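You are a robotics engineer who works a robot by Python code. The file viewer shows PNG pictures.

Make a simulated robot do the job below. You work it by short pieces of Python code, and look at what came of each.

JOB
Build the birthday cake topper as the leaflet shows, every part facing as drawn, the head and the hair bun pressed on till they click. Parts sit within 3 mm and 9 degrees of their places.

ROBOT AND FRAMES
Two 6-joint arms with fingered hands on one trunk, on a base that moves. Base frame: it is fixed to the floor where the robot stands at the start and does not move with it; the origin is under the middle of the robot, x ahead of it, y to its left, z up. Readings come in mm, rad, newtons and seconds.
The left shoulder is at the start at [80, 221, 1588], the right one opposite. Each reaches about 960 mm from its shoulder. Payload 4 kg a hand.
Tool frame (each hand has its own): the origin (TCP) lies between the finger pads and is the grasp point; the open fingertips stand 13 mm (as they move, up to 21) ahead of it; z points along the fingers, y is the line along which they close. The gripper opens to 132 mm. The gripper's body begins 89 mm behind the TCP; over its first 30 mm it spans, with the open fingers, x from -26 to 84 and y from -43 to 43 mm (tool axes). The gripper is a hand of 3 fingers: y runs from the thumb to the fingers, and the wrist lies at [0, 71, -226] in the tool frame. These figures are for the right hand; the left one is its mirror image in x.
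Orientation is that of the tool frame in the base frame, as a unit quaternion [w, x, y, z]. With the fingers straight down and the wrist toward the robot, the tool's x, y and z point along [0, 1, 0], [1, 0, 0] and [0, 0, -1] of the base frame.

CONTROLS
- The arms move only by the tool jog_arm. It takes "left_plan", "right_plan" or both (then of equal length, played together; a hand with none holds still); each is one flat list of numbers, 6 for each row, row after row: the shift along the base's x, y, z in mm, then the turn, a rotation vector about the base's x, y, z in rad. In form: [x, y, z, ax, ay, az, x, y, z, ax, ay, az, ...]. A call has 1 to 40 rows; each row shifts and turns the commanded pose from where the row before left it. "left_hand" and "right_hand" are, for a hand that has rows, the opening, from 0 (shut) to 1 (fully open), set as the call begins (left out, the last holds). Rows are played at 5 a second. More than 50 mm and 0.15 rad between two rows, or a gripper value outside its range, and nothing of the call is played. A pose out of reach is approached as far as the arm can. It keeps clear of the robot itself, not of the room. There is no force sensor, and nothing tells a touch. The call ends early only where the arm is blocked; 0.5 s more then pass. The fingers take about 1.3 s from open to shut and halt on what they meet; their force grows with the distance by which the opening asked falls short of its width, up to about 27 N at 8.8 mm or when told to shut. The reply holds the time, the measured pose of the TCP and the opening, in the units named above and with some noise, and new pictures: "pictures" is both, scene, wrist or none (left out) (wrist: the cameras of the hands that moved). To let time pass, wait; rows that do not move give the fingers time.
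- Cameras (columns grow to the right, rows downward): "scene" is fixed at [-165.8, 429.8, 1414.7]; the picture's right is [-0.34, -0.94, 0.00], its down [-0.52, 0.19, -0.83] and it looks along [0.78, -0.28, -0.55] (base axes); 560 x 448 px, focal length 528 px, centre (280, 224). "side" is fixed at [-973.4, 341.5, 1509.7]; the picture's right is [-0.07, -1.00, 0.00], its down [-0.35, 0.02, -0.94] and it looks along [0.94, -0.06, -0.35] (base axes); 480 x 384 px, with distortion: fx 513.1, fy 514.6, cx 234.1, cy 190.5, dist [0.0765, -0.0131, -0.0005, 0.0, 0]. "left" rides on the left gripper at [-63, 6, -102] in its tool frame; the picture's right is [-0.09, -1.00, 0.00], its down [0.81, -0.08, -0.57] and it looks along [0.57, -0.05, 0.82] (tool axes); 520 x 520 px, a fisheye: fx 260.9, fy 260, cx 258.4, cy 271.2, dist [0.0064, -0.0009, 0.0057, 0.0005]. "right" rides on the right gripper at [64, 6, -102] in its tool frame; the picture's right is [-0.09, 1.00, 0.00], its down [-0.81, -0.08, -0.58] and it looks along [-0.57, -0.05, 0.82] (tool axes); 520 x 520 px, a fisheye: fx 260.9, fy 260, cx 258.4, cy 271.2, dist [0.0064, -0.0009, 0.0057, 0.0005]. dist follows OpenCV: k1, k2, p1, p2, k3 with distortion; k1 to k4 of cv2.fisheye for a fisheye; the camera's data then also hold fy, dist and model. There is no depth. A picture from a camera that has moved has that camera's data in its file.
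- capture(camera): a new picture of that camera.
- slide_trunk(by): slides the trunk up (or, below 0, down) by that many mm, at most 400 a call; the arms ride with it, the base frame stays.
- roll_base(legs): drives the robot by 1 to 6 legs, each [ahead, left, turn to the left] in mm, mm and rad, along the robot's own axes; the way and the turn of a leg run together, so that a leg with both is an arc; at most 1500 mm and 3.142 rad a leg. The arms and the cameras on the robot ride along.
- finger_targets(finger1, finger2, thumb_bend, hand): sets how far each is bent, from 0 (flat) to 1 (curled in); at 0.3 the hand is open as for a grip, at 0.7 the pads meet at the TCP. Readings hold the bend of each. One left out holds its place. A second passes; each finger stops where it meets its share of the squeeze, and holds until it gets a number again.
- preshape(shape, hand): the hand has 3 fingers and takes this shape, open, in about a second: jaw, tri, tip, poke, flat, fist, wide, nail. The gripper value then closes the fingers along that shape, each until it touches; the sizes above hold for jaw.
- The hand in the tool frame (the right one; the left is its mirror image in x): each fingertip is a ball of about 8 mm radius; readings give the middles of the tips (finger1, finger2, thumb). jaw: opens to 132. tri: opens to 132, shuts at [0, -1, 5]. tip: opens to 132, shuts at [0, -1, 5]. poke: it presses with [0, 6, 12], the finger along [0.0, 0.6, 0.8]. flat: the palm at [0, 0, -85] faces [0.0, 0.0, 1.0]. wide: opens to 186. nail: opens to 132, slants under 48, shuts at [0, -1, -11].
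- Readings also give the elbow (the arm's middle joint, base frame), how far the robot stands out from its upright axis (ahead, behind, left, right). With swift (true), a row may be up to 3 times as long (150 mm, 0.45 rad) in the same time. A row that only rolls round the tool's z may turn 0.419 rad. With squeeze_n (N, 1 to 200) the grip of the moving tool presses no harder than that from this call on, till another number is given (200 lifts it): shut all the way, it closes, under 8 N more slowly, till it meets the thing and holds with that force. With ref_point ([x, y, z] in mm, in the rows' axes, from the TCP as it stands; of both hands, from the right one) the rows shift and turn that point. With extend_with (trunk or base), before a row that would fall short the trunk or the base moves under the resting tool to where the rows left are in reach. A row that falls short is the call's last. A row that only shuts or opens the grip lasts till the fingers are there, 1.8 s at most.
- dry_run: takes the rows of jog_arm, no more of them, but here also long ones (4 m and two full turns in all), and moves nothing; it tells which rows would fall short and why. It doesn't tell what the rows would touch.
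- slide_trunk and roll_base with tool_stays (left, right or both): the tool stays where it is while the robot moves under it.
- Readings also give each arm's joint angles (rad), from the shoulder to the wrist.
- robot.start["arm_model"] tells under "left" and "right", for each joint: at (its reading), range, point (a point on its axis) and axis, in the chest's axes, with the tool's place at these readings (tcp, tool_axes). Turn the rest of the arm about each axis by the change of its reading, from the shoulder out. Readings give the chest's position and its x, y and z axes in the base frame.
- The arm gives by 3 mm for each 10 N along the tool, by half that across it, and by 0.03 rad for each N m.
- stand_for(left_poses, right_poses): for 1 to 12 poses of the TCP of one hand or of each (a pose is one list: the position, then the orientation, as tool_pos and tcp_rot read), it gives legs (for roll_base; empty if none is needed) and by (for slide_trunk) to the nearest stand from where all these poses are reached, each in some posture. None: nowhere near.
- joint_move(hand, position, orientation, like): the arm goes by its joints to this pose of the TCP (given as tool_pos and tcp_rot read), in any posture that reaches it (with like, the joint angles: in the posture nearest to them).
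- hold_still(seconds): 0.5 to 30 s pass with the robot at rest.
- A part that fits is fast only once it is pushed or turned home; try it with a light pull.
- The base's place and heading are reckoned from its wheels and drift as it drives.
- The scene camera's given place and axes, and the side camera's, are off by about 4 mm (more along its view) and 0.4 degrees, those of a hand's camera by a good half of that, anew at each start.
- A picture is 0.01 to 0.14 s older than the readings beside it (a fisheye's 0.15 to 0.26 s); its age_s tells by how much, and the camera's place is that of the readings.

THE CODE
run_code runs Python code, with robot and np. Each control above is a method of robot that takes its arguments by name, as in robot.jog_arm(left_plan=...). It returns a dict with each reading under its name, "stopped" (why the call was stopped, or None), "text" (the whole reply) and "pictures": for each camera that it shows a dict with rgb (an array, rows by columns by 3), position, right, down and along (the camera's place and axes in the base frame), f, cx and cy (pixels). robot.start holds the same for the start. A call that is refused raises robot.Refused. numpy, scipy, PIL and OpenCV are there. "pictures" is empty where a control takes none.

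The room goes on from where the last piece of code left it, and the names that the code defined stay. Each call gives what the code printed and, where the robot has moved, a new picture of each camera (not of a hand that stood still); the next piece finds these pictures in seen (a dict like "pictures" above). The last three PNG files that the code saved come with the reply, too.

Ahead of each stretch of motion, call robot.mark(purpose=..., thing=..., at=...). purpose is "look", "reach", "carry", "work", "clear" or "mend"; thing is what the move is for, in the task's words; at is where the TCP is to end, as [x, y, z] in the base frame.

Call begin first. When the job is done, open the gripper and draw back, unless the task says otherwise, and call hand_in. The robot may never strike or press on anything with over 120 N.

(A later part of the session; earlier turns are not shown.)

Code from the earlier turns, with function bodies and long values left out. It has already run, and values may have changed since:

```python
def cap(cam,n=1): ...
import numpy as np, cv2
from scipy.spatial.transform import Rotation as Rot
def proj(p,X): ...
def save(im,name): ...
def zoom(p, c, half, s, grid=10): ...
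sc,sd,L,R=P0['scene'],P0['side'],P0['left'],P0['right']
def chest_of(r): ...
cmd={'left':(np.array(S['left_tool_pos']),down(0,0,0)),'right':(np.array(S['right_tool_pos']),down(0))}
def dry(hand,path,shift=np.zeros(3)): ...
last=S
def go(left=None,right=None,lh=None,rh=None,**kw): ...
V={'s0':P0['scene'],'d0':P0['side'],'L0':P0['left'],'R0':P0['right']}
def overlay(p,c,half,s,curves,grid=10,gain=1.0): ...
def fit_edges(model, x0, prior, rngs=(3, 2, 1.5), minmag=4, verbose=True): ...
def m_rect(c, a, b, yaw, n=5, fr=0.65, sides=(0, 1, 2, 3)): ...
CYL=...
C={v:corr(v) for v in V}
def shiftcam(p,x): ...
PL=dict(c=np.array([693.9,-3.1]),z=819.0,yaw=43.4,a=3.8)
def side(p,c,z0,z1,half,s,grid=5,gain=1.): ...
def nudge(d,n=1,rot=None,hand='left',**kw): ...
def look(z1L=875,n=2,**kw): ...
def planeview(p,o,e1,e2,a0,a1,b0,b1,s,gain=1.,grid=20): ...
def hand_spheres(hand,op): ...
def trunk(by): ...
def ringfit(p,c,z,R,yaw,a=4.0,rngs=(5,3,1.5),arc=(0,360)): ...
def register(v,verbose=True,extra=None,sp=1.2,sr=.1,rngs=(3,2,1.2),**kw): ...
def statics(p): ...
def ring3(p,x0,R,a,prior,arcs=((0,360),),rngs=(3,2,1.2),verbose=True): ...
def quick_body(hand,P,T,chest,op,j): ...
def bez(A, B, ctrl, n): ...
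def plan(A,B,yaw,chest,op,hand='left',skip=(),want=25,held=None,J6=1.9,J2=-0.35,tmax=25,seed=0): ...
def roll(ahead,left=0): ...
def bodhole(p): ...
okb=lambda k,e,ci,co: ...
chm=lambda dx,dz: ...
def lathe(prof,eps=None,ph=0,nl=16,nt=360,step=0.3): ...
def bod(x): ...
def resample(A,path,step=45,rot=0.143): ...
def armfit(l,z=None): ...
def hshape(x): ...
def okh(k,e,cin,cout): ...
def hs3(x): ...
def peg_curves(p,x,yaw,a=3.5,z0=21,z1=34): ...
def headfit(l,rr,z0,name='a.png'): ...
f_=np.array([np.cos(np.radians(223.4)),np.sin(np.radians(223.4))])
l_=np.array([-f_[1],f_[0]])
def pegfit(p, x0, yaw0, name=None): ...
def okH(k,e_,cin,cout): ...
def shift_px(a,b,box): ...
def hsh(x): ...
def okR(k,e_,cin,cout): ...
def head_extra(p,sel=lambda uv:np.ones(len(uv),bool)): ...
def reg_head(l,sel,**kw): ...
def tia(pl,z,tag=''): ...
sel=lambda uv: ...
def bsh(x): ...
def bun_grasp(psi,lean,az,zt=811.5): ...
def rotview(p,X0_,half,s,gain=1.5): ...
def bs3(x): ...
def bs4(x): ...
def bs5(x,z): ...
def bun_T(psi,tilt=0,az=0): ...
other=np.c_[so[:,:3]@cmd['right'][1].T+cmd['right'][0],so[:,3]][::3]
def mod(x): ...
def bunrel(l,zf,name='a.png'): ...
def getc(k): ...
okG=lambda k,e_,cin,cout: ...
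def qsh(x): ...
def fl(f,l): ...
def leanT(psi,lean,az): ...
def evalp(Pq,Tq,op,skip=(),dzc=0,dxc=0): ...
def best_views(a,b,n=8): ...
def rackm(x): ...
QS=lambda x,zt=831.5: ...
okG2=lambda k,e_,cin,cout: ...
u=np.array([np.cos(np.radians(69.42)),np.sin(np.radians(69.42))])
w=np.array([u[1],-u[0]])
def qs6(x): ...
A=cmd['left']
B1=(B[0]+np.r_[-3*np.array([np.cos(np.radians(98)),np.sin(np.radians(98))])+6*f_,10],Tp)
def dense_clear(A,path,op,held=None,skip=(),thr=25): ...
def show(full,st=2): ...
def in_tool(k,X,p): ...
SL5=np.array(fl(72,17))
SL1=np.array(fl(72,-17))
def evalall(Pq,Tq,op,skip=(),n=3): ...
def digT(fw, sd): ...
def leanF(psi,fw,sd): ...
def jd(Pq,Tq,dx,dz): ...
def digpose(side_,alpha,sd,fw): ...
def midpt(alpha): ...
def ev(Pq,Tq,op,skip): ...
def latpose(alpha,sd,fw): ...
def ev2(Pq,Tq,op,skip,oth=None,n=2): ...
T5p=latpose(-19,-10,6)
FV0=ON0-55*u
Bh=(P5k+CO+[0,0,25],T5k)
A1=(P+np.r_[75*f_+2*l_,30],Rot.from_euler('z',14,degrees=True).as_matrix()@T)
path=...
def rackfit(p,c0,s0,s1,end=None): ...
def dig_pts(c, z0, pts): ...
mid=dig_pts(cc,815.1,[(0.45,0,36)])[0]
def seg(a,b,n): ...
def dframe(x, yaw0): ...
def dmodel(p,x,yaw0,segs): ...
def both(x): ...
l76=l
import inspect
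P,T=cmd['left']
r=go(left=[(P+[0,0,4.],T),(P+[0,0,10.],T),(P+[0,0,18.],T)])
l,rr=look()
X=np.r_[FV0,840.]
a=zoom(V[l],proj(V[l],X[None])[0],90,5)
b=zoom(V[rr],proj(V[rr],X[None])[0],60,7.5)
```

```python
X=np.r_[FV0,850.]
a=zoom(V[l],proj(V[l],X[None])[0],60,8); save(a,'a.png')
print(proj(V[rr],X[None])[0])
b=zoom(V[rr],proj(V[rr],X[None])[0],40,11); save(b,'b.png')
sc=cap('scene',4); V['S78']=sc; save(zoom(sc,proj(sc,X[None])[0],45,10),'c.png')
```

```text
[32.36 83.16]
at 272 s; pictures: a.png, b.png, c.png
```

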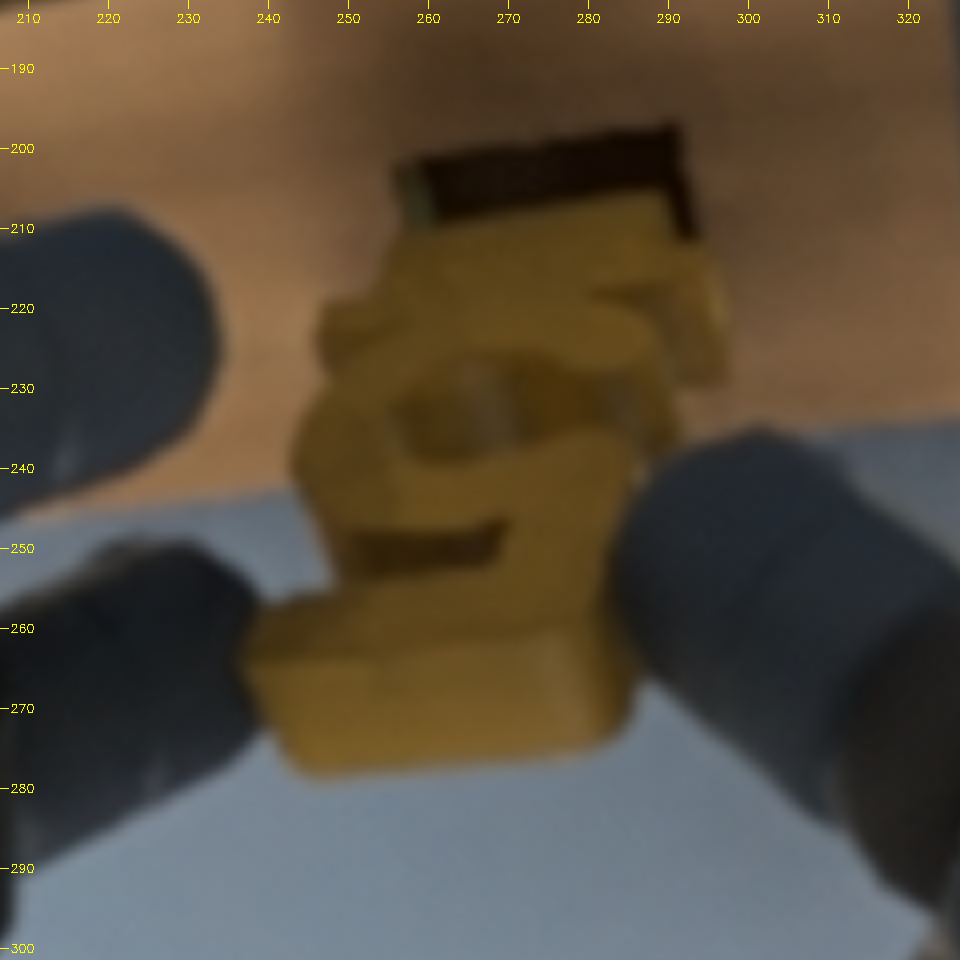

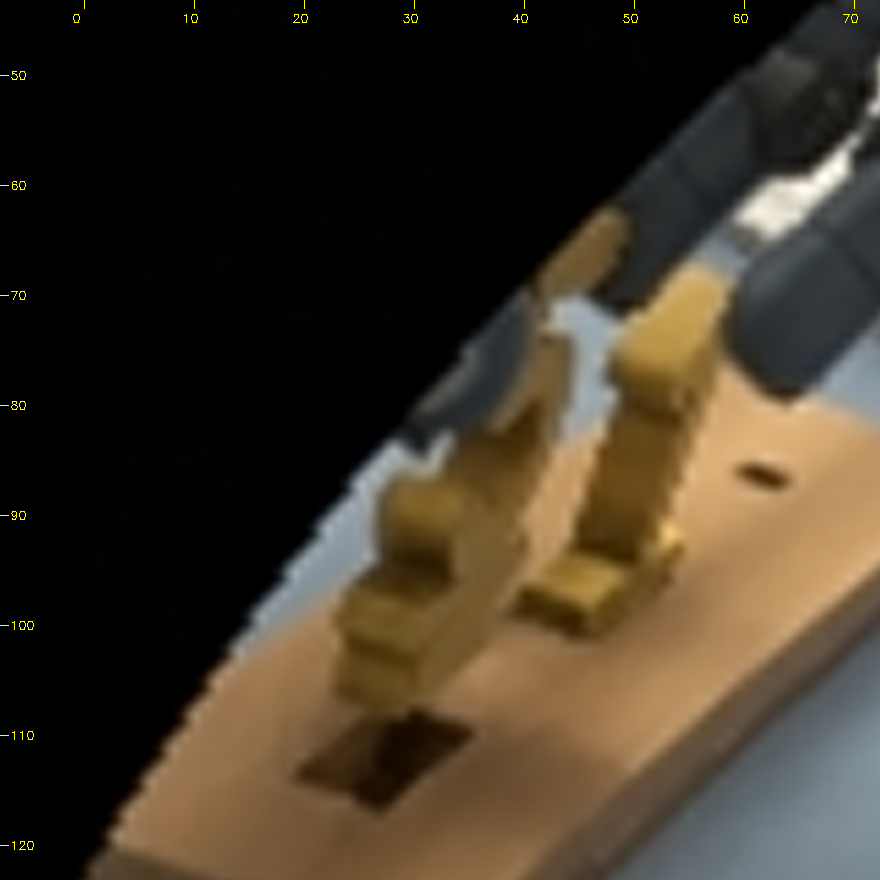

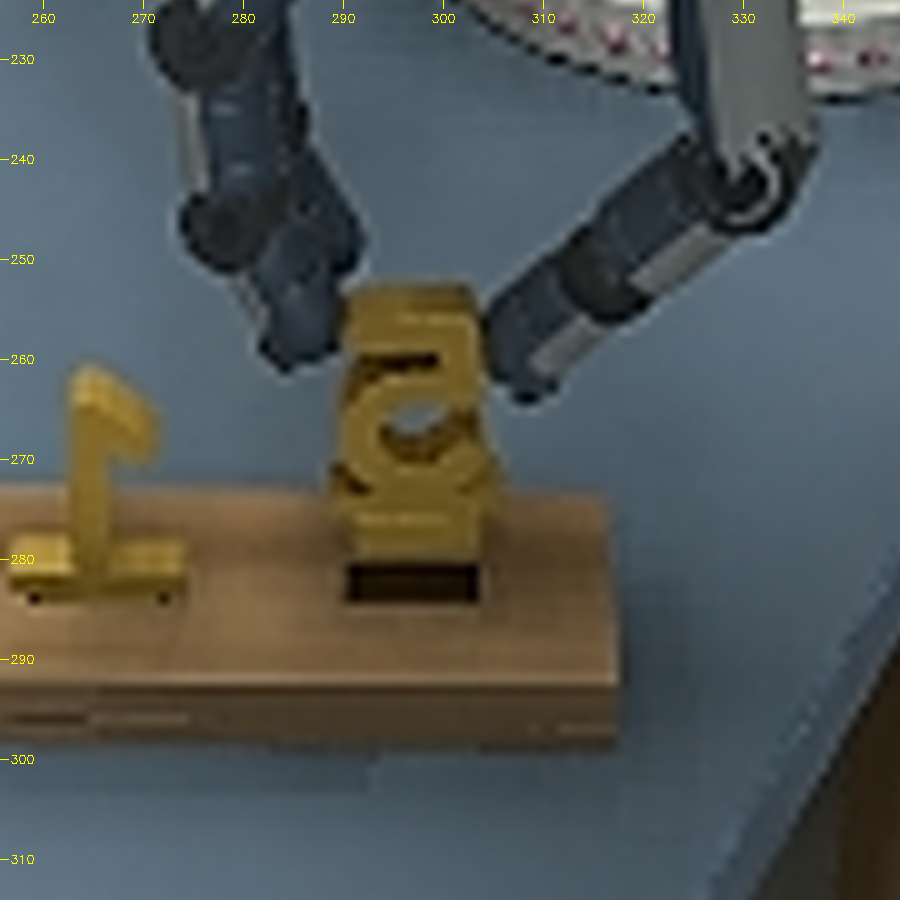

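```python
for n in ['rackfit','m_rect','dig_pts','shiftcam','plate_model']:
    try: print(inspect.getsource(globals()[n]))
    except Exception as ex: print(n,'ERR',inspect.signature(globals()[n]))
pL=getc('L78'); pR=getc('R78')
def wire(x,yaw0,L=10,tw=11,th=4.9):
    c,Q=dframe(x,yaw0); S=[]
    for n_ in(-th,th):
        S+=[((-tw,n_,-L),(tw,n_,-L),14),((-tw,n_,-L),(-tw,n_,0),6),((tw,n_,-L),(tw,n_,0),6),((-15,n_,0),(-15,n_,4),3),((15,n_,0),(15,n_,4),3),((-8,n_,43),(8,n_,43),8)]
    for s in(-1,1):
        S+=[((s*15,-th,4),(s*15,th,4),6),((s*15,-th,0),(s*15,th,0),6),((s*tw,-th,-L),(s*tw,th,-L),6)]
    return np.vstack([seg(*s)[0] for s in S])@Q.T+c
def slotw(c,z,yaw,a=11.4,b=5.25):
    uu=np.array([np.cos(np.radians(yaw)),np.sin(np.radians(yaw)),0]); nn=np.array([uu[1],-uu[0],0]); c=np.r_[c[:2],z]
    K=[c+a*s*uu+b*t*nn for s,t in((-1,-1),(1,-1),(1,1),(-1,1))]
    return np.vstack([seg(K[i],K[(i+1)%4],10)[0] for i in range(4)])
x0=np.array([FV0[0],FV0[1]+1,835,0,0,0.])
save(overlay(pL,proj(pL,X[None])[0],60,8,[wire(x0,69.42),slotw(FV0,815,69.42)],gain=1.5),'a.png')
save(overlay(pR,proj(pR,X[None]-[0,0,15])[0],35,13,[wire(x0,69.42),slotw(FV0,815,69.42)],gain=1.3),'b.png')
```

```text
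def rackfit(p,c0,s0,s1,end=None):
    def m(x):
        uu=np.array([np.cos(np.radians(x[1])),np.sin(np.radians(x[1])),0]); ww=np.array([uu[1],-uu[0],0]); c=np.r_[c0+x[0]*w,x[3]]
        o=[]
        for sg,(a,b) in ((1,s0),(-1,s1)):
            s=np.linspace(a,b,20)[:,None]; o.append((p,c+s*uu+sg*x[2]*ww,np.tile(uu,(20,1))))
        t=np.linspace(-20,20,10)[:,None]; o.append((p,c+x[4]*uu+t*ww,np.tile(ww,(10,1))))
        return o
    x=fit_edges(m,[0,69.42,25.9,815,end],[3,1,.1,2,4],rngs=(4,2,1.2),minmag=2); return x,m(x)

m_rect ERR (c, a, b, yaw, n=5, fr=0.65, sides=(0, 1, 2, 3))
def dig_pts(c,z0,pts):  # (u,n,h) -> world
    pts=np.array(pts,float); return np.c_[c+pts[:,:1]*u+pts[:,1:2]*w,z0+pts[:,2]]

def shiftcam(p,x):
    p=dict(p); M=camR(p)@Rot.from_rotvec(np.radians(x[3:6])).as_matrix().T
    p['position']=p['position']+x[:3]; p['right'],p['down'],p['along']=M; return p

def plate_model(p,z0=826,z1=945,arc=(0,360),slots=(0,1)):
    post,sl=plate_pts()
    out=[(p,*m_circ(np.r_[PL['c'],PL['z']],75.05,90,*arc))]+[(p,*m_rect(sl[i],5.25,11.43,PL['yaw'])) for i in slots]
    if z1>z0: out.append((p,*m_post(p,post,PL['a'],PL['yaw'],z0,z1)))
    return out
at 272 s; pictures: a.png, b.png
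```

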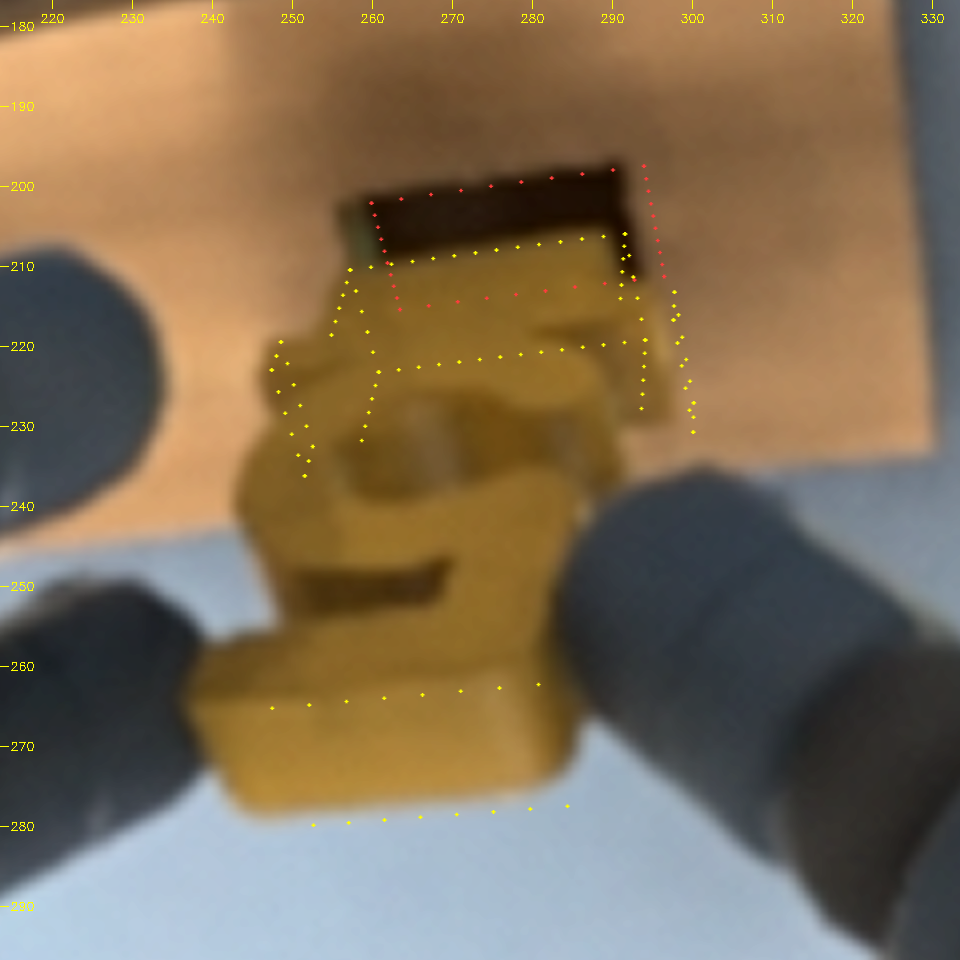

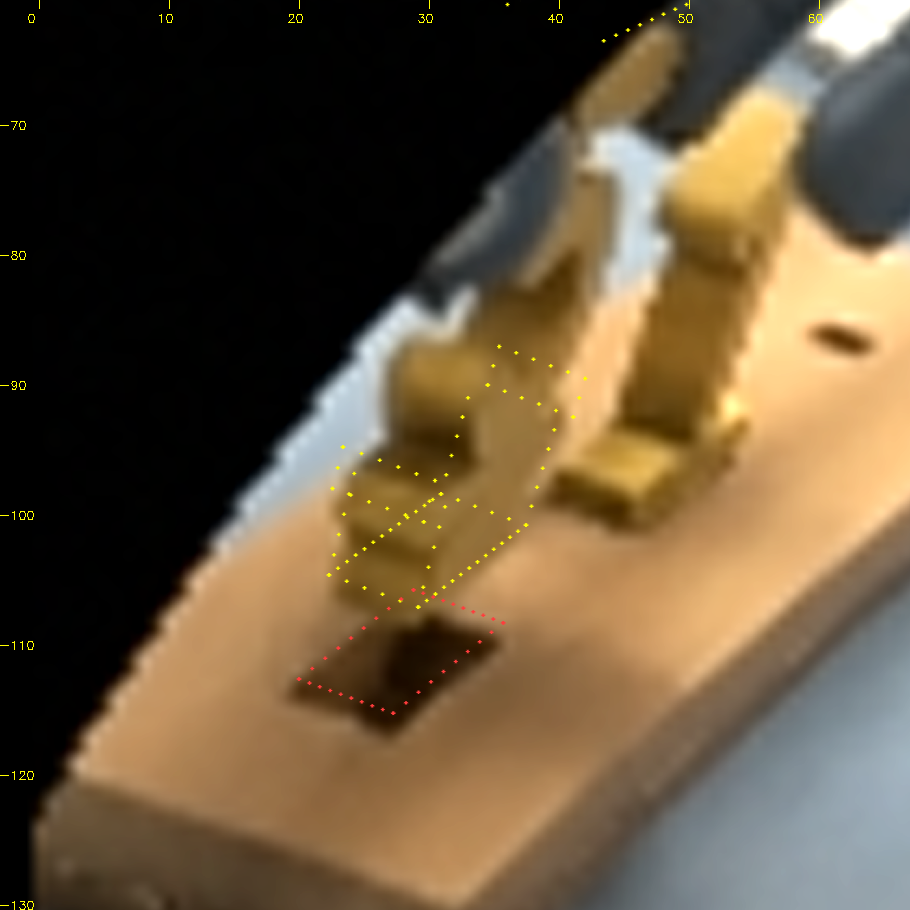

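```python
def slotsegs(c,z,yaw,sides,a=11.4,b=5.25):
    uu=np.array([np.cos(np.radians(yaw)),np.sin(np.radians(yaw)),0]); nn=np.array([uu[1],-uu[0],0]); c=np.r_[c[:2],z]
    D={'f':(c+b*nn-.75*a*uu,c+b*nn+.75*a*uu,10),'b':(c-b*nn-.75*a*uu,c-b*nn+.75*a*uu,10),'l':(c-a*uu+.7*b*nn,c-a*uu-.5*b*nn,5),'r':(c+a*uu+.7*b*nn,c+a*uu+.0*b*nn,4)}
    return [seg(*D[s]) for s in sides]
def mL(x):
    p=shiftcam(pL,np.r_[x[:2],0,0,0,0]); return [(p,*s) for s in slotsegs(FV0,815,69.42,'flr')]
xs=fit_edges(mL,np.array([-.7,-1.8]),[3,3],rngs=(2,1.5,1)); print(xs); pL2=shiftcam(pL,np.r_[xs,0,0,0,0])
def mR(x):
    p=shiftcam(pR,np.r_[x[:2],0,0,0,0]); return [(p,*s) for s in slotsegs(FV0,815,69.42,'fbl')]
xr=fit_edges(mR,np.array([0.,2]),[3,3],rngs=(2,1.5,1)); print(xr); pR2=shiftcam(pR,np.r_[xr,0,0,0,0])
def SL_(L,tw): return [((-8,4.9,-L),(8,4.9,-L),12),((-tw,4.9,-L+1),(-tw,4.9,-4),4),((tw,4.9,-L+1),(tw,4.9,-2),5),((-7,4.9,43),(7,4.9,43),10),((-7,-4.9,43),(7,-4.9,43),10),((-15,-3,4),(-15,3.5,4),5),((15,4.9,.5),(15,4.9,3.5),3),((-14,-4.9,4),(-11.5,-4.9,4),3),((11.5,4.9,0),(14,4.9,0),3)]
def SR_(L,tw): return [((-7,4.9,-L),(9,4.9,-L),8),((-tw,-4,-L),(-tw,3,-L),5),((-tw,-4.9,-L+1),(-tw,-4.9,-5),3),((-15,-4.9,.5),(-15,-4.9,3.5),2),((-15,-4,0),(-15,4,0),5),((tw,4.9,-L+1),(tw,4.9,-1),4)]
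def md(x): return dmodel(pL2,x[:6],69.42,SL_(x[6],x[7]))+dmodel(pR2,x[:6],69.42,SR_(x[6],x[7]))
xd=fit_edges(md,np.r_[FV0+[0,.8],835,0,0,0,10,11],[3,3,2,4,4,4,1,.3],rngs=(2.5,1.5,1),minmag=2); print(xd.round(2))
save(overlay(pL2,proj(pL,X[None])[0],60,8,[np.vstack([m[1] for m in dmodel(pL2,xd[:6],69.42,SL_(*xd[6:]))]),slotw(FV0,815,69.42)],gain=1.5),'a.png')
save(overlay(pR2,proj(pR,X[None]-[0,0,15])[0],35,13,[wire(xd[:6],69.42,xd[6],xd[7]),slotw(FV0,815,69.42)],gain=1.3),'b.png')
```

```text
fit [-1.28 -1.42] +- [0.09 0.1 ] n [10, 5, 0] mad 0.12
[-1.28 -1.42]
fit [-0.5   3.96] +- [0.19 0.3 ] n [10, 2, 5] mad 0.08
[-0.5   3.96]
fit [490.73 155.89 833.99   4.14  -0.07  -3.61   9.23  11.35] +- [0.1  0.13 0.25 0.66 0.23 0.69 0.26 0.12] n [12, 3, 5, 9, 10, 5, 3, 3, 3, 7, 5, 3, 0, 4, 1] mad 0.13
[490.73 155.89 833.99   4.14  -0.07  -3.61   9.23  11.35]
at 272 s; pictures: a.png, b.png
```

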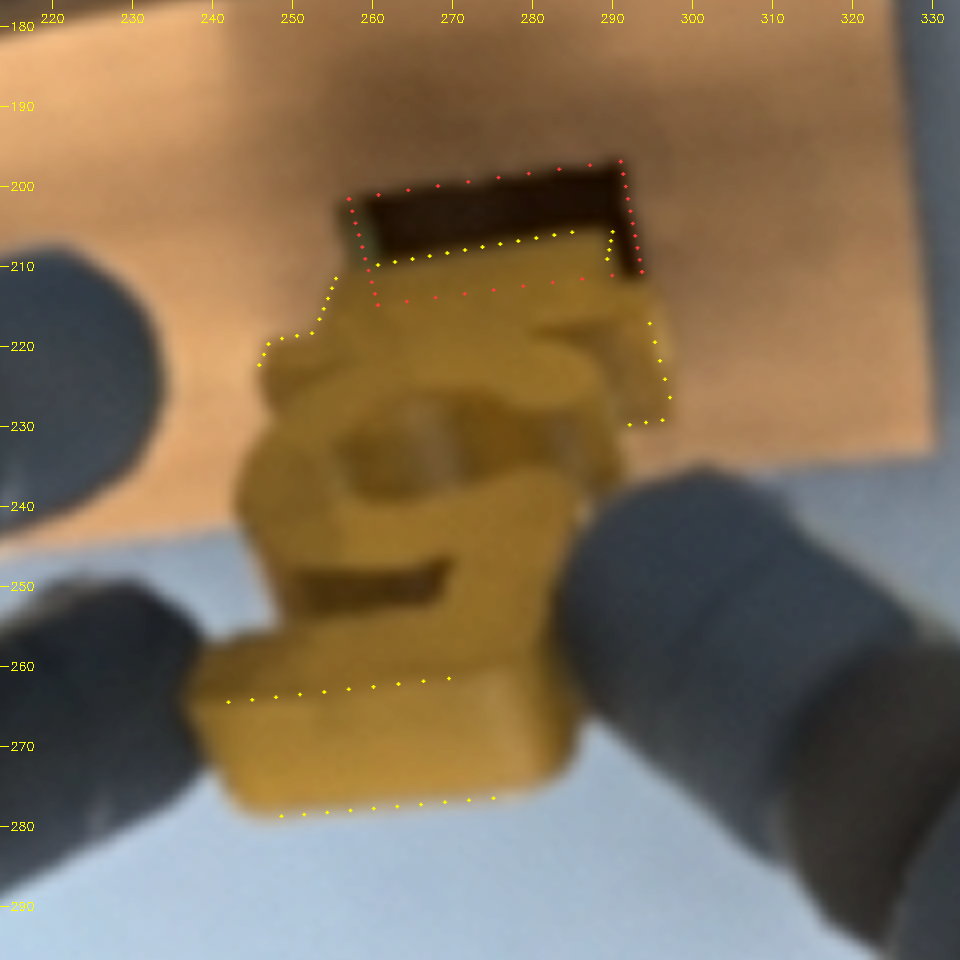

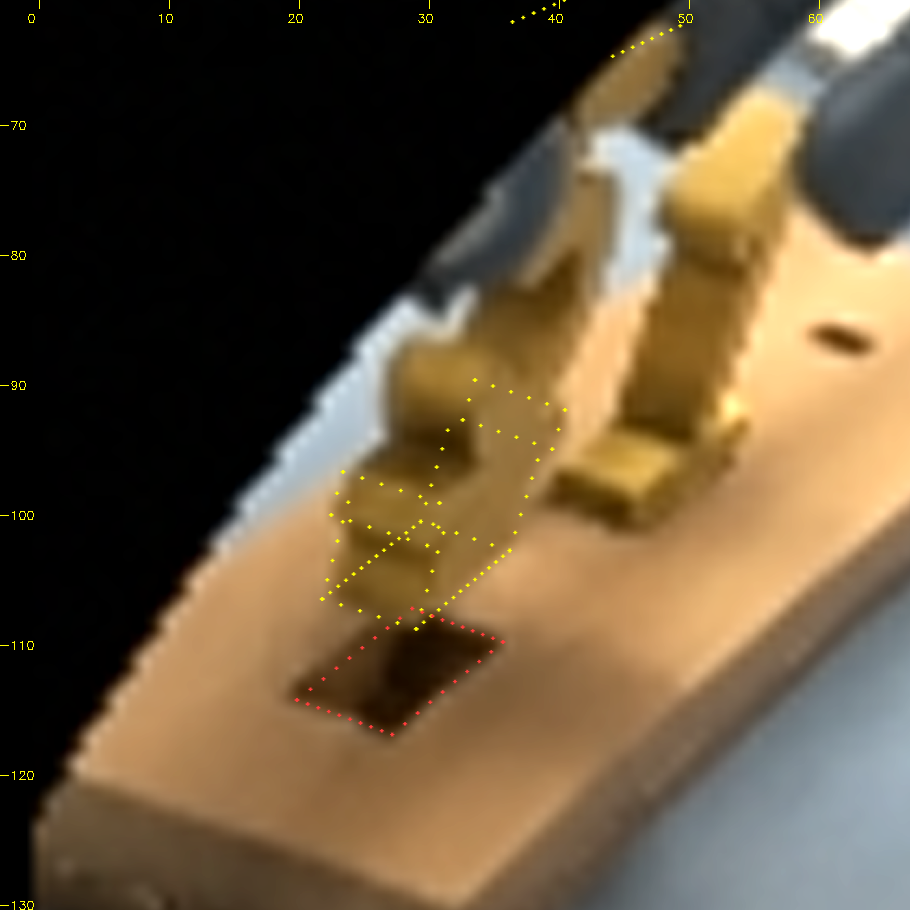

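```python
sc=cap('scene',10); V['S78']=sc
c0=np.r_[FV0,815.]
print(proj(sc,c0[None]))
def mS(x):
    p=shiftcam(sc,np.r_[0,0,0,x[:2],0] if False else np.r_[x[0]*sc['right']+x[1]*sc['down'],0,0,0]); 
    uu=np.r_[u,0]; nn=np.r_[w,0]
    return [(p,*seg(c0-5.25*nn-8*uu,c0-5.25*nn+8*uu,8)),(p,*seg(c0+11.4*uu-4*nn,c0+11.4*uu+2*nn,3)),(p,*seg(c0-11.4*uu-4*nn,c0-11.4*uu+2*nn,3))]
uv=proj(sc,c0[None])[0]; dist=np.dot(c0-sc['position'],sc['along']); g=(uv-np.array([296.8,281.8]))*dist/sc['f']; print(g)
xsn=fit_edges(mS,g,[4,4],rngs=(1.5,1,1)); pS=shiftcam(sc,np.r_[xsn[0]*sc['right']+xsn[1]*sc['down'],0,0,0])
def SS_(L,tw): return [((-8,-4.9,-L),(8,-4.9,-L),8),((-tw,-4.9,-L+1),(-tw,-4.9,-1),4),((tw,-4.9,-L+1),(tw,-4.9,-1),4),((-7,4.9,43),(7,4.9,43),8),((-15,-4.9,1),(-15,-4.9,4),2),((15,-4.9,1),(15,-4.9,4),2)]
def md(x): return dmodel(pL2,x[:6],69.42,SL_(x[6],x[7]))+dmodel(pR2,x[:6],69.42,SR_(x[6],x[7]))+dmodel(pS,x[:6],69.42,SS_(x[6],x[7]))
xd=fit_edges(md,np.r_[FV0+[0,.8],834.5,1,0,-1,9.5,11.1],[3,3,2,4,4,4,1,.15],rngs=(2,1.5,1),minmag=2); print(xd.round(2))
save(overlay(pS,proj(pS,X[None]-[0,0,5])[0],24,19,[wire(xd[:6],69.42,xd[6],xd[7]),slotw(FV0,815,69.42)],gain=1.5),'a.png')
save(overlay(pL2,proj(pL,X[None])[0],60,8,[wire(xd[:6],69.42,xd[6],xd[7]),slotw(FV0,815,69.42)],gain=1.5),'b.png')
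```

```text
[[300.19 284.79]]
[5.94 5.23]
fit [5.84 4.03] +- [0.25 0.19] n [8, 3, 3] mad 0.04
fit [490.75 155.84 834.23   3.03   0.1   -2.42   9.43  11.19] +- [0.07 0.1  0.13 0.53 0.15 0.55 0.17 0.09] n [12, 3, 5, 9, 10, 5, 3, 3, 3, 7, 5, 3, 0, 3, 1, 8, 4, 4, 8, 2, 1] mad 0.14
[490.75 155.84 834.23   3.03   0.1   -2.42   9.43  11.19]
at 272 s; pictures: a.png, b.png
```

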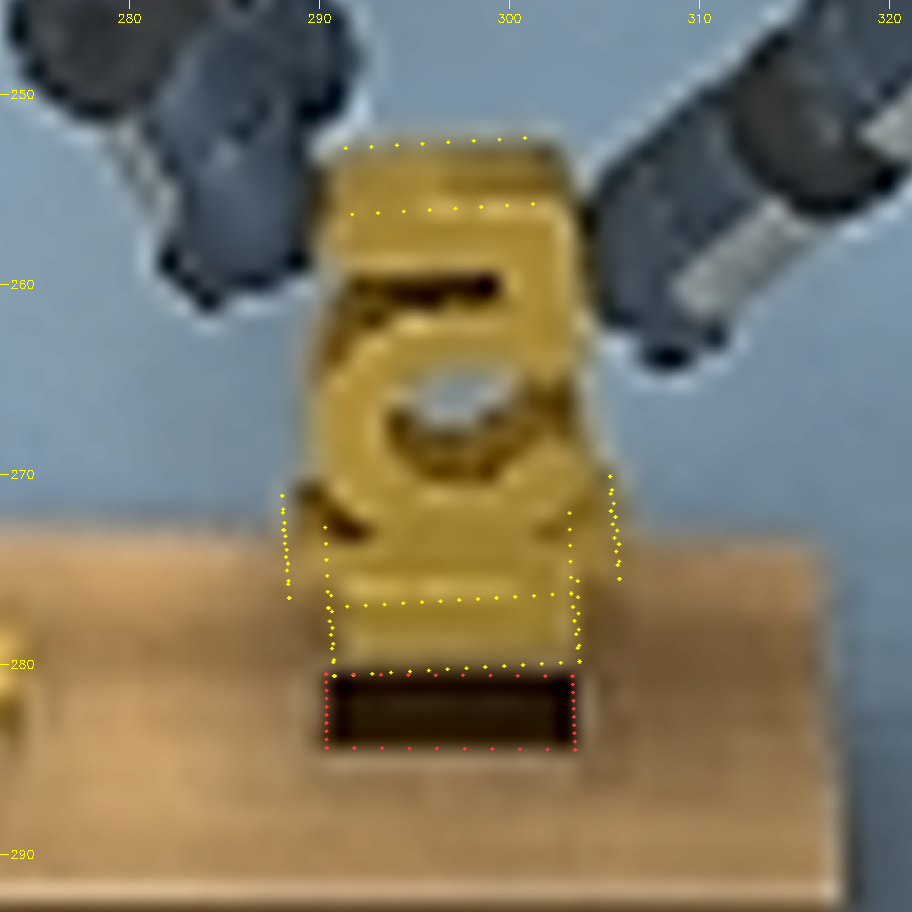

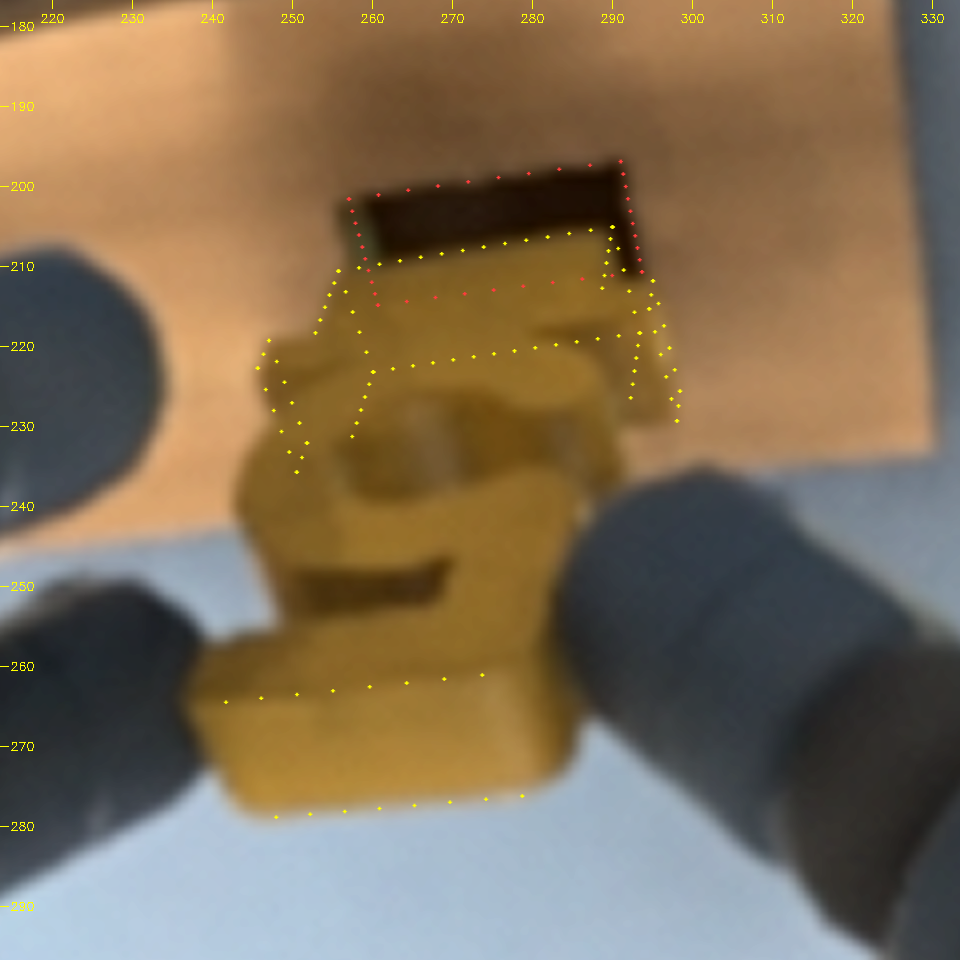

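```python
xd5=xd.copy(); xd5[3]=2.6; xd5[5]=-2.1
cD,QD=dframe(xd5[:6],69.42)
Xt,Pt,Tt=in_tool('L78',cD,pL2); print('foot centre in tool',Xt,'model tcp',Pt,'cmd-model',cmd['left'][0]-Pt, 'rot off',np.degrees(Rot.from_matrix(Tt@cmd['left'][1].T).as_rotvec()))
D5t=(Xt,Tt.T@QD)
_,Qg=dframe([0,0,0,0,0,0],-46.6)
Tg=Qg@D5t[1].T
print('vs T5p',np.degrees(Rot.from_matrix(Tg@T5p.T).as_rotvec()), PL['yaw'])
Pg=np.r_[SL5,819.]-Tg@Xt; print('seated tcp model',Pg)
CYL.pop('five',None)
held=np.array([np.r_[Xt+D5t[1]@np.array([a,0,h]),6.5] for a in(-10,0,10) for h in(-5,3,12,22,32,38)])
ch=chest_of(last)
print(ev2(Pg,Tg,27,('plate',),other), ev2(Pg+[0,0,14],Tg,27,('plate',),other))
COp=np.array([4.7,-2.5,1.3])
A=cmd['left']; Bh=(Pg+COp+[0,0,9.4+7],Tg)
A1=(A[0]+[0,0,14.]-6*np.r_[u,0],A[1]); B1=(Bh[0]+[0,0,12]+8*np.r_[f_,0],Tg)
mid=plan(A1,B1,-116,chm(0,0),27,held=held,J6=1.8,tmax=25,want=25)
path=resample(A,[A1]+mid+[Bh],step=32,rot=0.125)
dense_clear(A,path,27,held,(),thr=40); show(path,2); print(len(path), dry('left',path))
```

```text
foot centre in tool [ 0.7  -5.26 41.91] model tcp [496.21 151.35 875.88] cmd-model [ 5.29 -2.12  0.19] rot off [-0.32  0.04  0.08]
vs T5p [-1.39 -1.14 -2.52] 43.4
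seated tcp model [658.79 -54.04 860.53]
Traceback (most recent call last):
  File "code188", line 13, in <module>
    print(ev2(Pg,Tg,27,('plate',),other), ev2(Pg+[0,0,14],Tg,27,('plate',),other))
          ~~~^^^^^^^^^^^^^^^^^^^^^^^^^^^
  File "code173", line 7, in ev2
    W_,nm=quick_body('left',Pq,Tq,chm(0,0),op,j); cl=clear(W_,nm,skip,oth)
          ~~~~~~~~~~^^^^^^^^^^^^^^^^^^^^^^^^^^^^
  File "code66", line 3, in quick_body
    s,nm=HS.setdefault((hand,op),hand_spheres(hand,op)); W=np.c_[s[:,:3]@T.T+P,s[:,3]]
                                 ~~~~~~~~~~~~^^^^^^^^^
  File "code53", line 10, in hand_spheres
    add(seg([0,8,-150],[0,71,-226],36,44),'wrist')
        ~~~^^^^^^^^^^^^^^^^^^^^^^^^^^^^^^
TypeError: seg() takes 3 positional arguments but 4 were given
at 272 s; pictures: none, as the robot has not moved
```

```python
import linecache
v=linecache.cache['code9'][2]; i=[k for k,ln in enumerate(v) if ln.startswith('def seg(')][0]; src=''.join(v[i:i+4]); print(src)
eseg=seg; exec(src)
def dmodel(p,x,yaw0,segs):
    c,Q=dframe(x,yaw0); return [(p,X@Q.T+c,Tn@Q.T) for X,Tn in (eseg(*s) for s in segs)]
def wire(x,yaw0,L=9.5,tw=11.1,th=4.9):
    c,Q=dframe(x,yaw0); S=[]
    for n_ in(-th,th):
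        S+=[((-tw,n_,-L),(tw,n_,-L),14),((-tw,n_,-L),(-tw,n_,0),6),((tw,n_,-L),(tw,n_,0),6),((-15,n_,0),(-15,n_,4),3),((15,n_,0),(15,n_,4),3),((-8,n_,43),(8,n_,43),8)]
    for s in(-1,1):
        S+=[((s*15,-th,4),(s*15,th,4),6),((s*15,-th,0),(s*15,th,0),6),((s*tw,-th,-L),(s*tw,th,-L),6)]
    return np.vstack([eseg(*s)[0] for s in S])@Q.T+c
def slotw(c,z,yaw,a=11.4,b=5.25):
    uu=np.array([np.cos(np.radians(yaw)),np.sin(np.radians(yaw)),0]); nn=np.array([uu[1],-uu[0],0]); c=np.r_[c[:2],z]
    K=[c+a*s*uu+b*t*nn for s,t in((-1,-1),(1,-1),(1,1),(-1,1))]
    return np.vstack([eseg(K[i],K[(i+1)%4],10)[0] for i in range(4)])
print(ev2(Pg,Tg,27,('plate',),other), ev2(Pg+[0,0,14],Tg,27,('plate',),other))
COp=np.array([5,-2.5,1.0])
A=cmd['left']; Bh=(Pg+COp+[0,0,9.4+6],Tg)
A1=(A[0]+[0,0,14.]-6*np.r_[u,0],A[1]); B1=(Bh[0]+[0,0,12]+8*np.r_[f_,0],Tg)
mid=plan(A1,B1,-116,chm(0,0),27,held=held,J6=1.8,tmax=25,want=25)
path=resample(A,[A1]+mid+[Bh],step=32,rot=0.125)
dense_clear(A,path,27,held,(),thr=40); show(path,2); print(len(path), dry('left',path))
```

```text
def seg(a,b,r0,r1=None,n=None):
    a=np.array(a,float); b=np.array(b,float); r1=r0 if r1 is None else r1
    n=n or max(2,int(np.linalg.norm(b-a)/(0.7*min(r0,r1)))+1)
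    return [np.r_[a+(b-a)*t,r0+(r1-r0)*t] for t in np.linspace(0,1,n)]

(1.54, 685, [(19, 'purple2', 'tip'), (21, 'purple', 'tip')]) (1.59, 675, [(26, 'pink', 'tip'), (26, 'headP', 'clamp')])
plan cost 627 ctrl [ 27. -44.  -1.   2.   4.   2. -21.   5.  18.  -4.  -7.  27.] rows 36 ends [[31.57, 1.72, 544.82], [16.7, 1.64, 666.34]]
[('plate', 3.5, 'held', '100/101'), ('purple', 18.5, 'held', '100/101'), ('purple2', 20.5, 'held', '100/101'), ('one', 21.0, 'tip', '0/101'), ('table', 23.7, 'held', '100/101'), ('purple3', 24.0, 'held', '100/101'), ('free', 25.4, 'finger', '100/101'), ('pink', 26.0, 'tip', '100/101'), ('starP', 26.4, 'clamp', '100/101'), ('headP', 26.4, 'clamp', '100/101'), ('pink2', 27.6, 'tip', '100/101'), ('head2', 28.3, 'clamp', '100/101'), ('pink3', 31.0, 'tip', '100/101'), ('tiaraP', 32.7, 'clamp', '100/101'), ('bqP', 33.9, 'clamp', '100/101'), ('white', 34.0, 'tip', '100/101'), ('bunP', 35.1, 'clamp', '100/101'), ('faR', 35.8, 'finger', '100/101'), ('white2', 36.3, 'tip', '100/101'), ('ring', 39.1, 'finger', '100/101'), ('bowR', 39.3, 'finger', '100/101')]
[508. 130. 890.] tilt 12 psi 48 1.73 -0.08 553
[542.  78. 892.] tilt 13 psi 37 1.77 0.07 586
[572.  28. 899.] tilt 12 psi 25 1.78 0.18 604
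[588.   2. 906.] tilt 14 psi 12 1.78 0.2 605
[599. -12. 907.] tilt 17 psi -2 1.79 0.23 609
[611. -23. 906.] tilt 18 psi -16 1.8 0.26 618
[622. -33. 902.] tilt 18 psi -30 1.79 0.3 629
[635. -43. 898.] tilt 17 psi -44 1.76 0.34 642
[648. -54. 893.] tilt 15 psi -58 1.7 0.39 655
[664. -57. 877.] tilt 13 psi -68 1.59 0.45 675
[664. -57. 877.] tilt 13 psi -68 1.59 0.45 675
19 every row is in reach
at 272 s; pictures: scene, side
```

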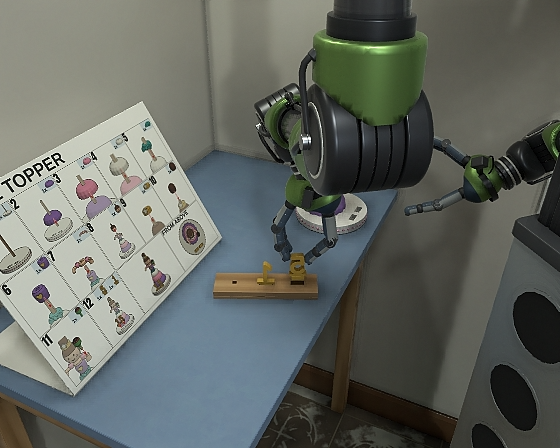

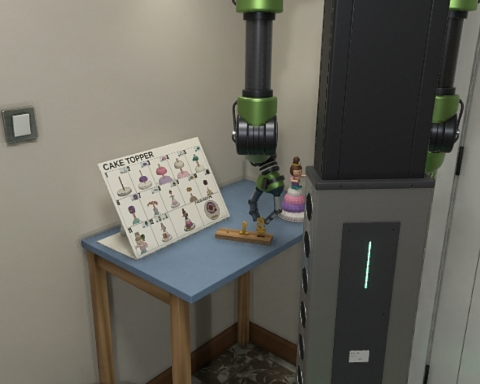

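```python
robot.mark(purpose='carry',thing='digit 5',at=[float(v) for v in Pg+COp])
r=go(left=path)
l,rr=look(n=3)
print(last['left_fingertips'],last['left_bend'])
register(l,z1=0,slots=(0,1)); register(rr,z1=0,slots=(0,1))
Xc=np.r_[SL5,835.]
def dig_from_tool(k,Dt):
    _,Pt,Tt=in_tool(k,Xc,C[k]); c=Pt+Tt@Dt[0]; Q=Tt@Dt[1]
    rv=np.degrees(Rot.from_matrix(Q@Qg.T).as_rotvec()); 
    return np.r_[c,rv[2],rv@Qg[:,0],rv@Qg[:,1]]
xe=dig_from_tool(l,D5t); print(xe, 'off l,f',(xe[:2]-SL5)@l_,(xe[:2]-SL5)@f_)
save(overlay(C[l],proj(C[l],Xc[None]+[0,0,10])[0],60,8,[wire(xe,-46.6),slotw(SL5,819,-46.6)],gain=1.3),'a.png')
save(overlay(C[rr],proj(C[rr],Xc[None]+[0,0,8])[0],45,10,[wire(xe,-46.6),slotw(SL5,819,-46.6)],gain=1.2),'b.png')
```

```text
t 276.8 stopped None chest [189.9, -20.4, 1586.1] base [183.2, -19.1, -0.007]
left [662.  -52.3 875.6] err [-1.79  4.24 -1.33] rot(deg) [0.2  0.36 0.  ] open 27.2 tips [[-12.4, 24.2, 5.5], [12.4, 19.2, 7.7], [0.0, -17.0, 3.9]] q [-0.67  0.34  0.93 -0.37 -1.69 -0.41]
t 277.3 stopped None chest [189.7, -20.5, 1586.1] base [183.2, -19.1, -0.007]
left [662.2 -52.2 875.6] err [-1.59  4.34 -1.33] rot(deg) [ 0.11  0.23 -0.  ] open 27.2 tips [[-12.4, 24.2, 5.5], [12.4, 19.2, 7.7], [0.0, -17.0, 3.9]] q [-0.67  0.34  0.93 -0.37 -1.69 -0.41]
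L79 tcp by camera [662.38 -55.23 875.79]
[[-12.4, 24.2, 5.5], [12.4, 19.2, 7.7], [0.0, -17.0, 3.9]] [0.61, 0.63, 0.66]
L79 fit [-0.    1.29  0.01  0.04  0.07 -0.03] +- [0.2  0.24 0.28 0.09 0.08 0.08] n [54, 20, 12] mad 0.13
R79 fit [-1.21 -0.35  1.92  0.   -0.01  0.09] +- [0.39 0.35 0.44 0.07 0.08 0.1 ] n [64, 20, 19] mad 0.11
[667.09 -51.34 834.66   0.03  -0.15  -0.29] off l,f -0.36734900286467737 -1.3734005758889052
at 277 s; pictures: scene, left, side, a.png, b.png
```

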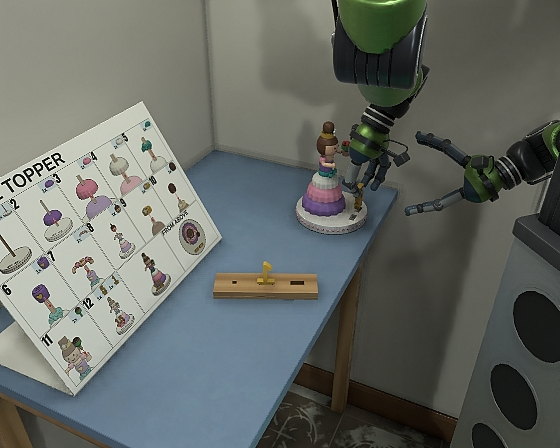

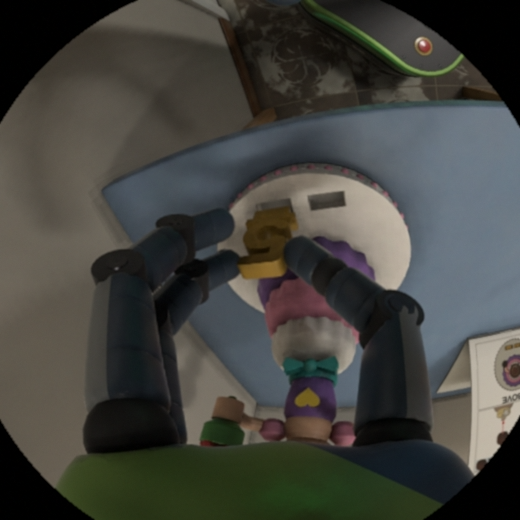

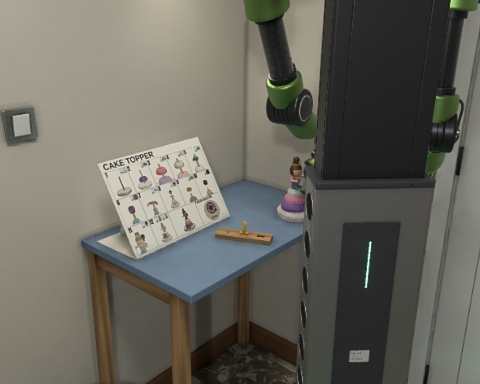

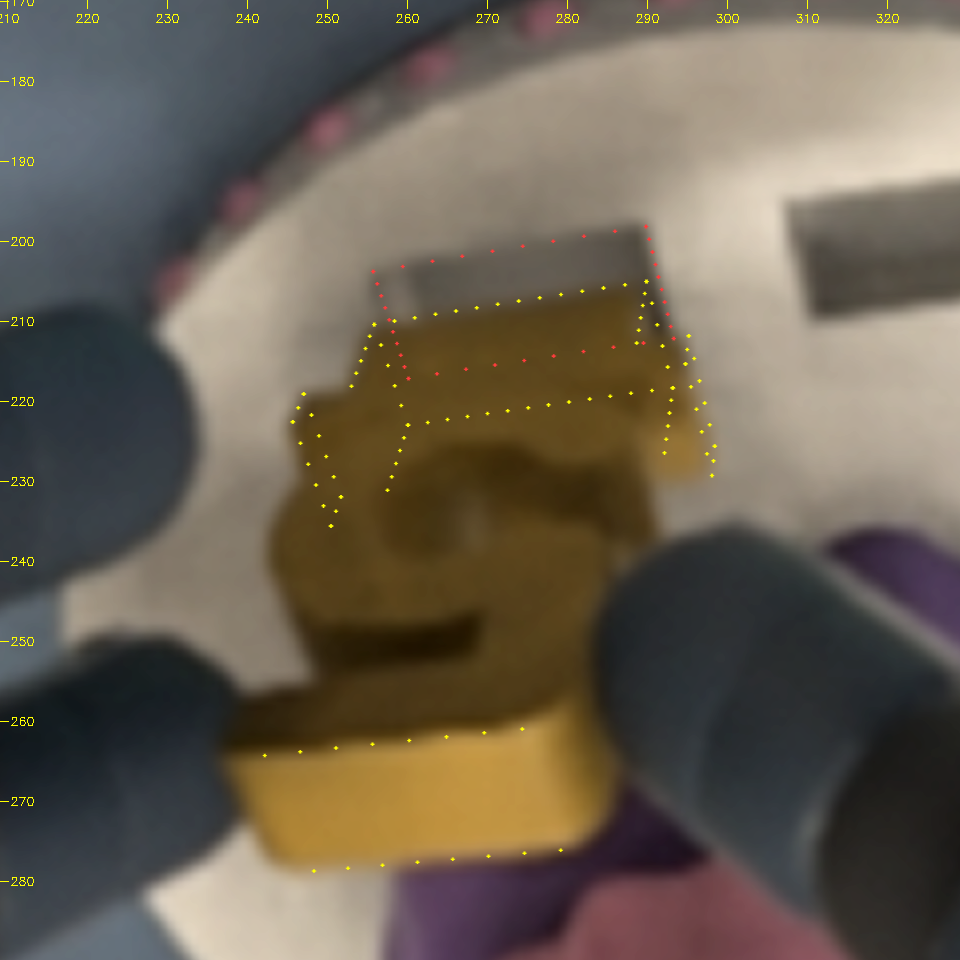

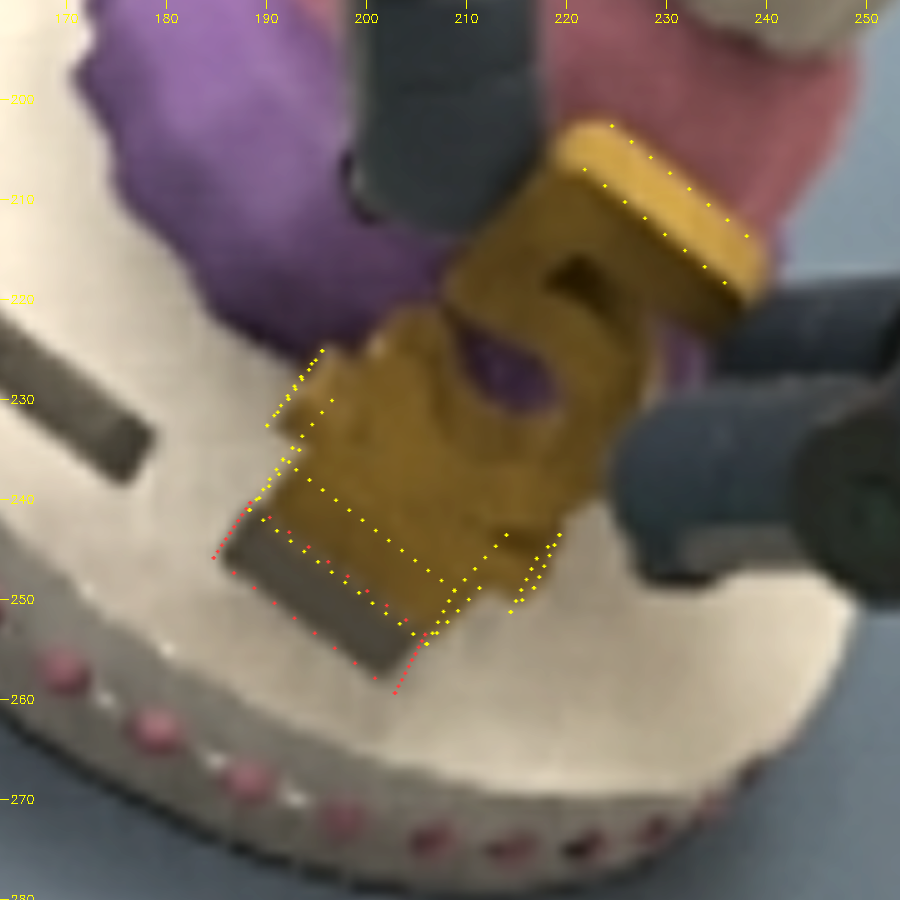

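```python
def SRp(L,tw): return [((-9,4.9,-L),(9,4.9,-L),10),((-tw,4.9,-L+1),(-tw,4.9,-4),3),((tw,4.9,-L+1),(tw,4.9,-1),5),((-7,4.9,43),(7,4.9,43),8),((-7,-4.9,43),(7,-4.9,43),8),((15,4.9,.5),(15,4.9,3.5),2),((11.5,4.9,0),(14,4.9,0),2),((-15,-3,4),(-15,3.5,4),3)]
def fit5(l,rr,x0,pri=(2,2,2,2,1.5,1.5,.5,.3)):
    def md(x): return dmodel(C[l],x[:6],-46.6,SL_(x[6],x[7]))+dmodel(C[rr],x[:6],-46.6,SRp(x[6],x[7]))
    x=fit_edges(md,np.r_[x0[:6],9.5,11.1],list(pri),rngs=(1.5,1.2,1),minmag=2)
    c,Q=dframe(x[:6],-46.6); tb=c-x[6]*Q[:,2]
    print('tab bottom l,f,z',(tb[:2]-SL5)@l_,(tb[:2]-SL5)@f_,tb[2],'yaw,pitch,roll',x[3:6]); return x
x5=fit5(l,rr,xe)
def slotfit(k,S,sides=(0,1,2,3)):
    def m(x): return [(C[k],*m_rect(np.r_[S+x[0]*l_+x[1]*f_,819.],x[3],x[4],PL['yaw']+x[2],sides=sides))]
    return fit_edges(m,[0,0,0,5.25,11.43],[1,1,1,.3,.3],rngs=(1.5,1))
slotfit(l,SL1); slotfit(rr,SL1)
im=[planeview(C[k],np.r_[SL5,0]+4.9*np.r_[f_,0],np.r_[l_,0],[0,0,1.],-25,25,808,885,9,gain=1.4,grid=10) for k in(l,rr)]
save(np.hstack(im),'a.png')
```

```text
fit [667.01 -51.53 835.19  -0.25   0.26   0.77   9.42  11.27] +- [0.12 0.07 0.14 0.52 0.15 0.62 0.2  0.11] n [12, 1, 5, 10, 10, 4, 3, 3, 3, 10, 3, 5, 8, 8, 2, 2, 3] mad 0.14
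tab bottom l,f,z -0.16032329220364294 -1.2243897556214483 825.7697714025013 yaw,pitch,roll [-0.25  0.26  0.77]
fit [ 0.03  0.1   0.27  5.48 11.47] +- [0.08 0.07 0.6  0.07 0.07] n [20] mad 0.08
fit [-0.07  0.02  0.41  5.3  11.35] +- [0.11 0.15 0.88 0.14 0.1 ] n [20] mad 0.06
at 277 s; pictures: a.png
```

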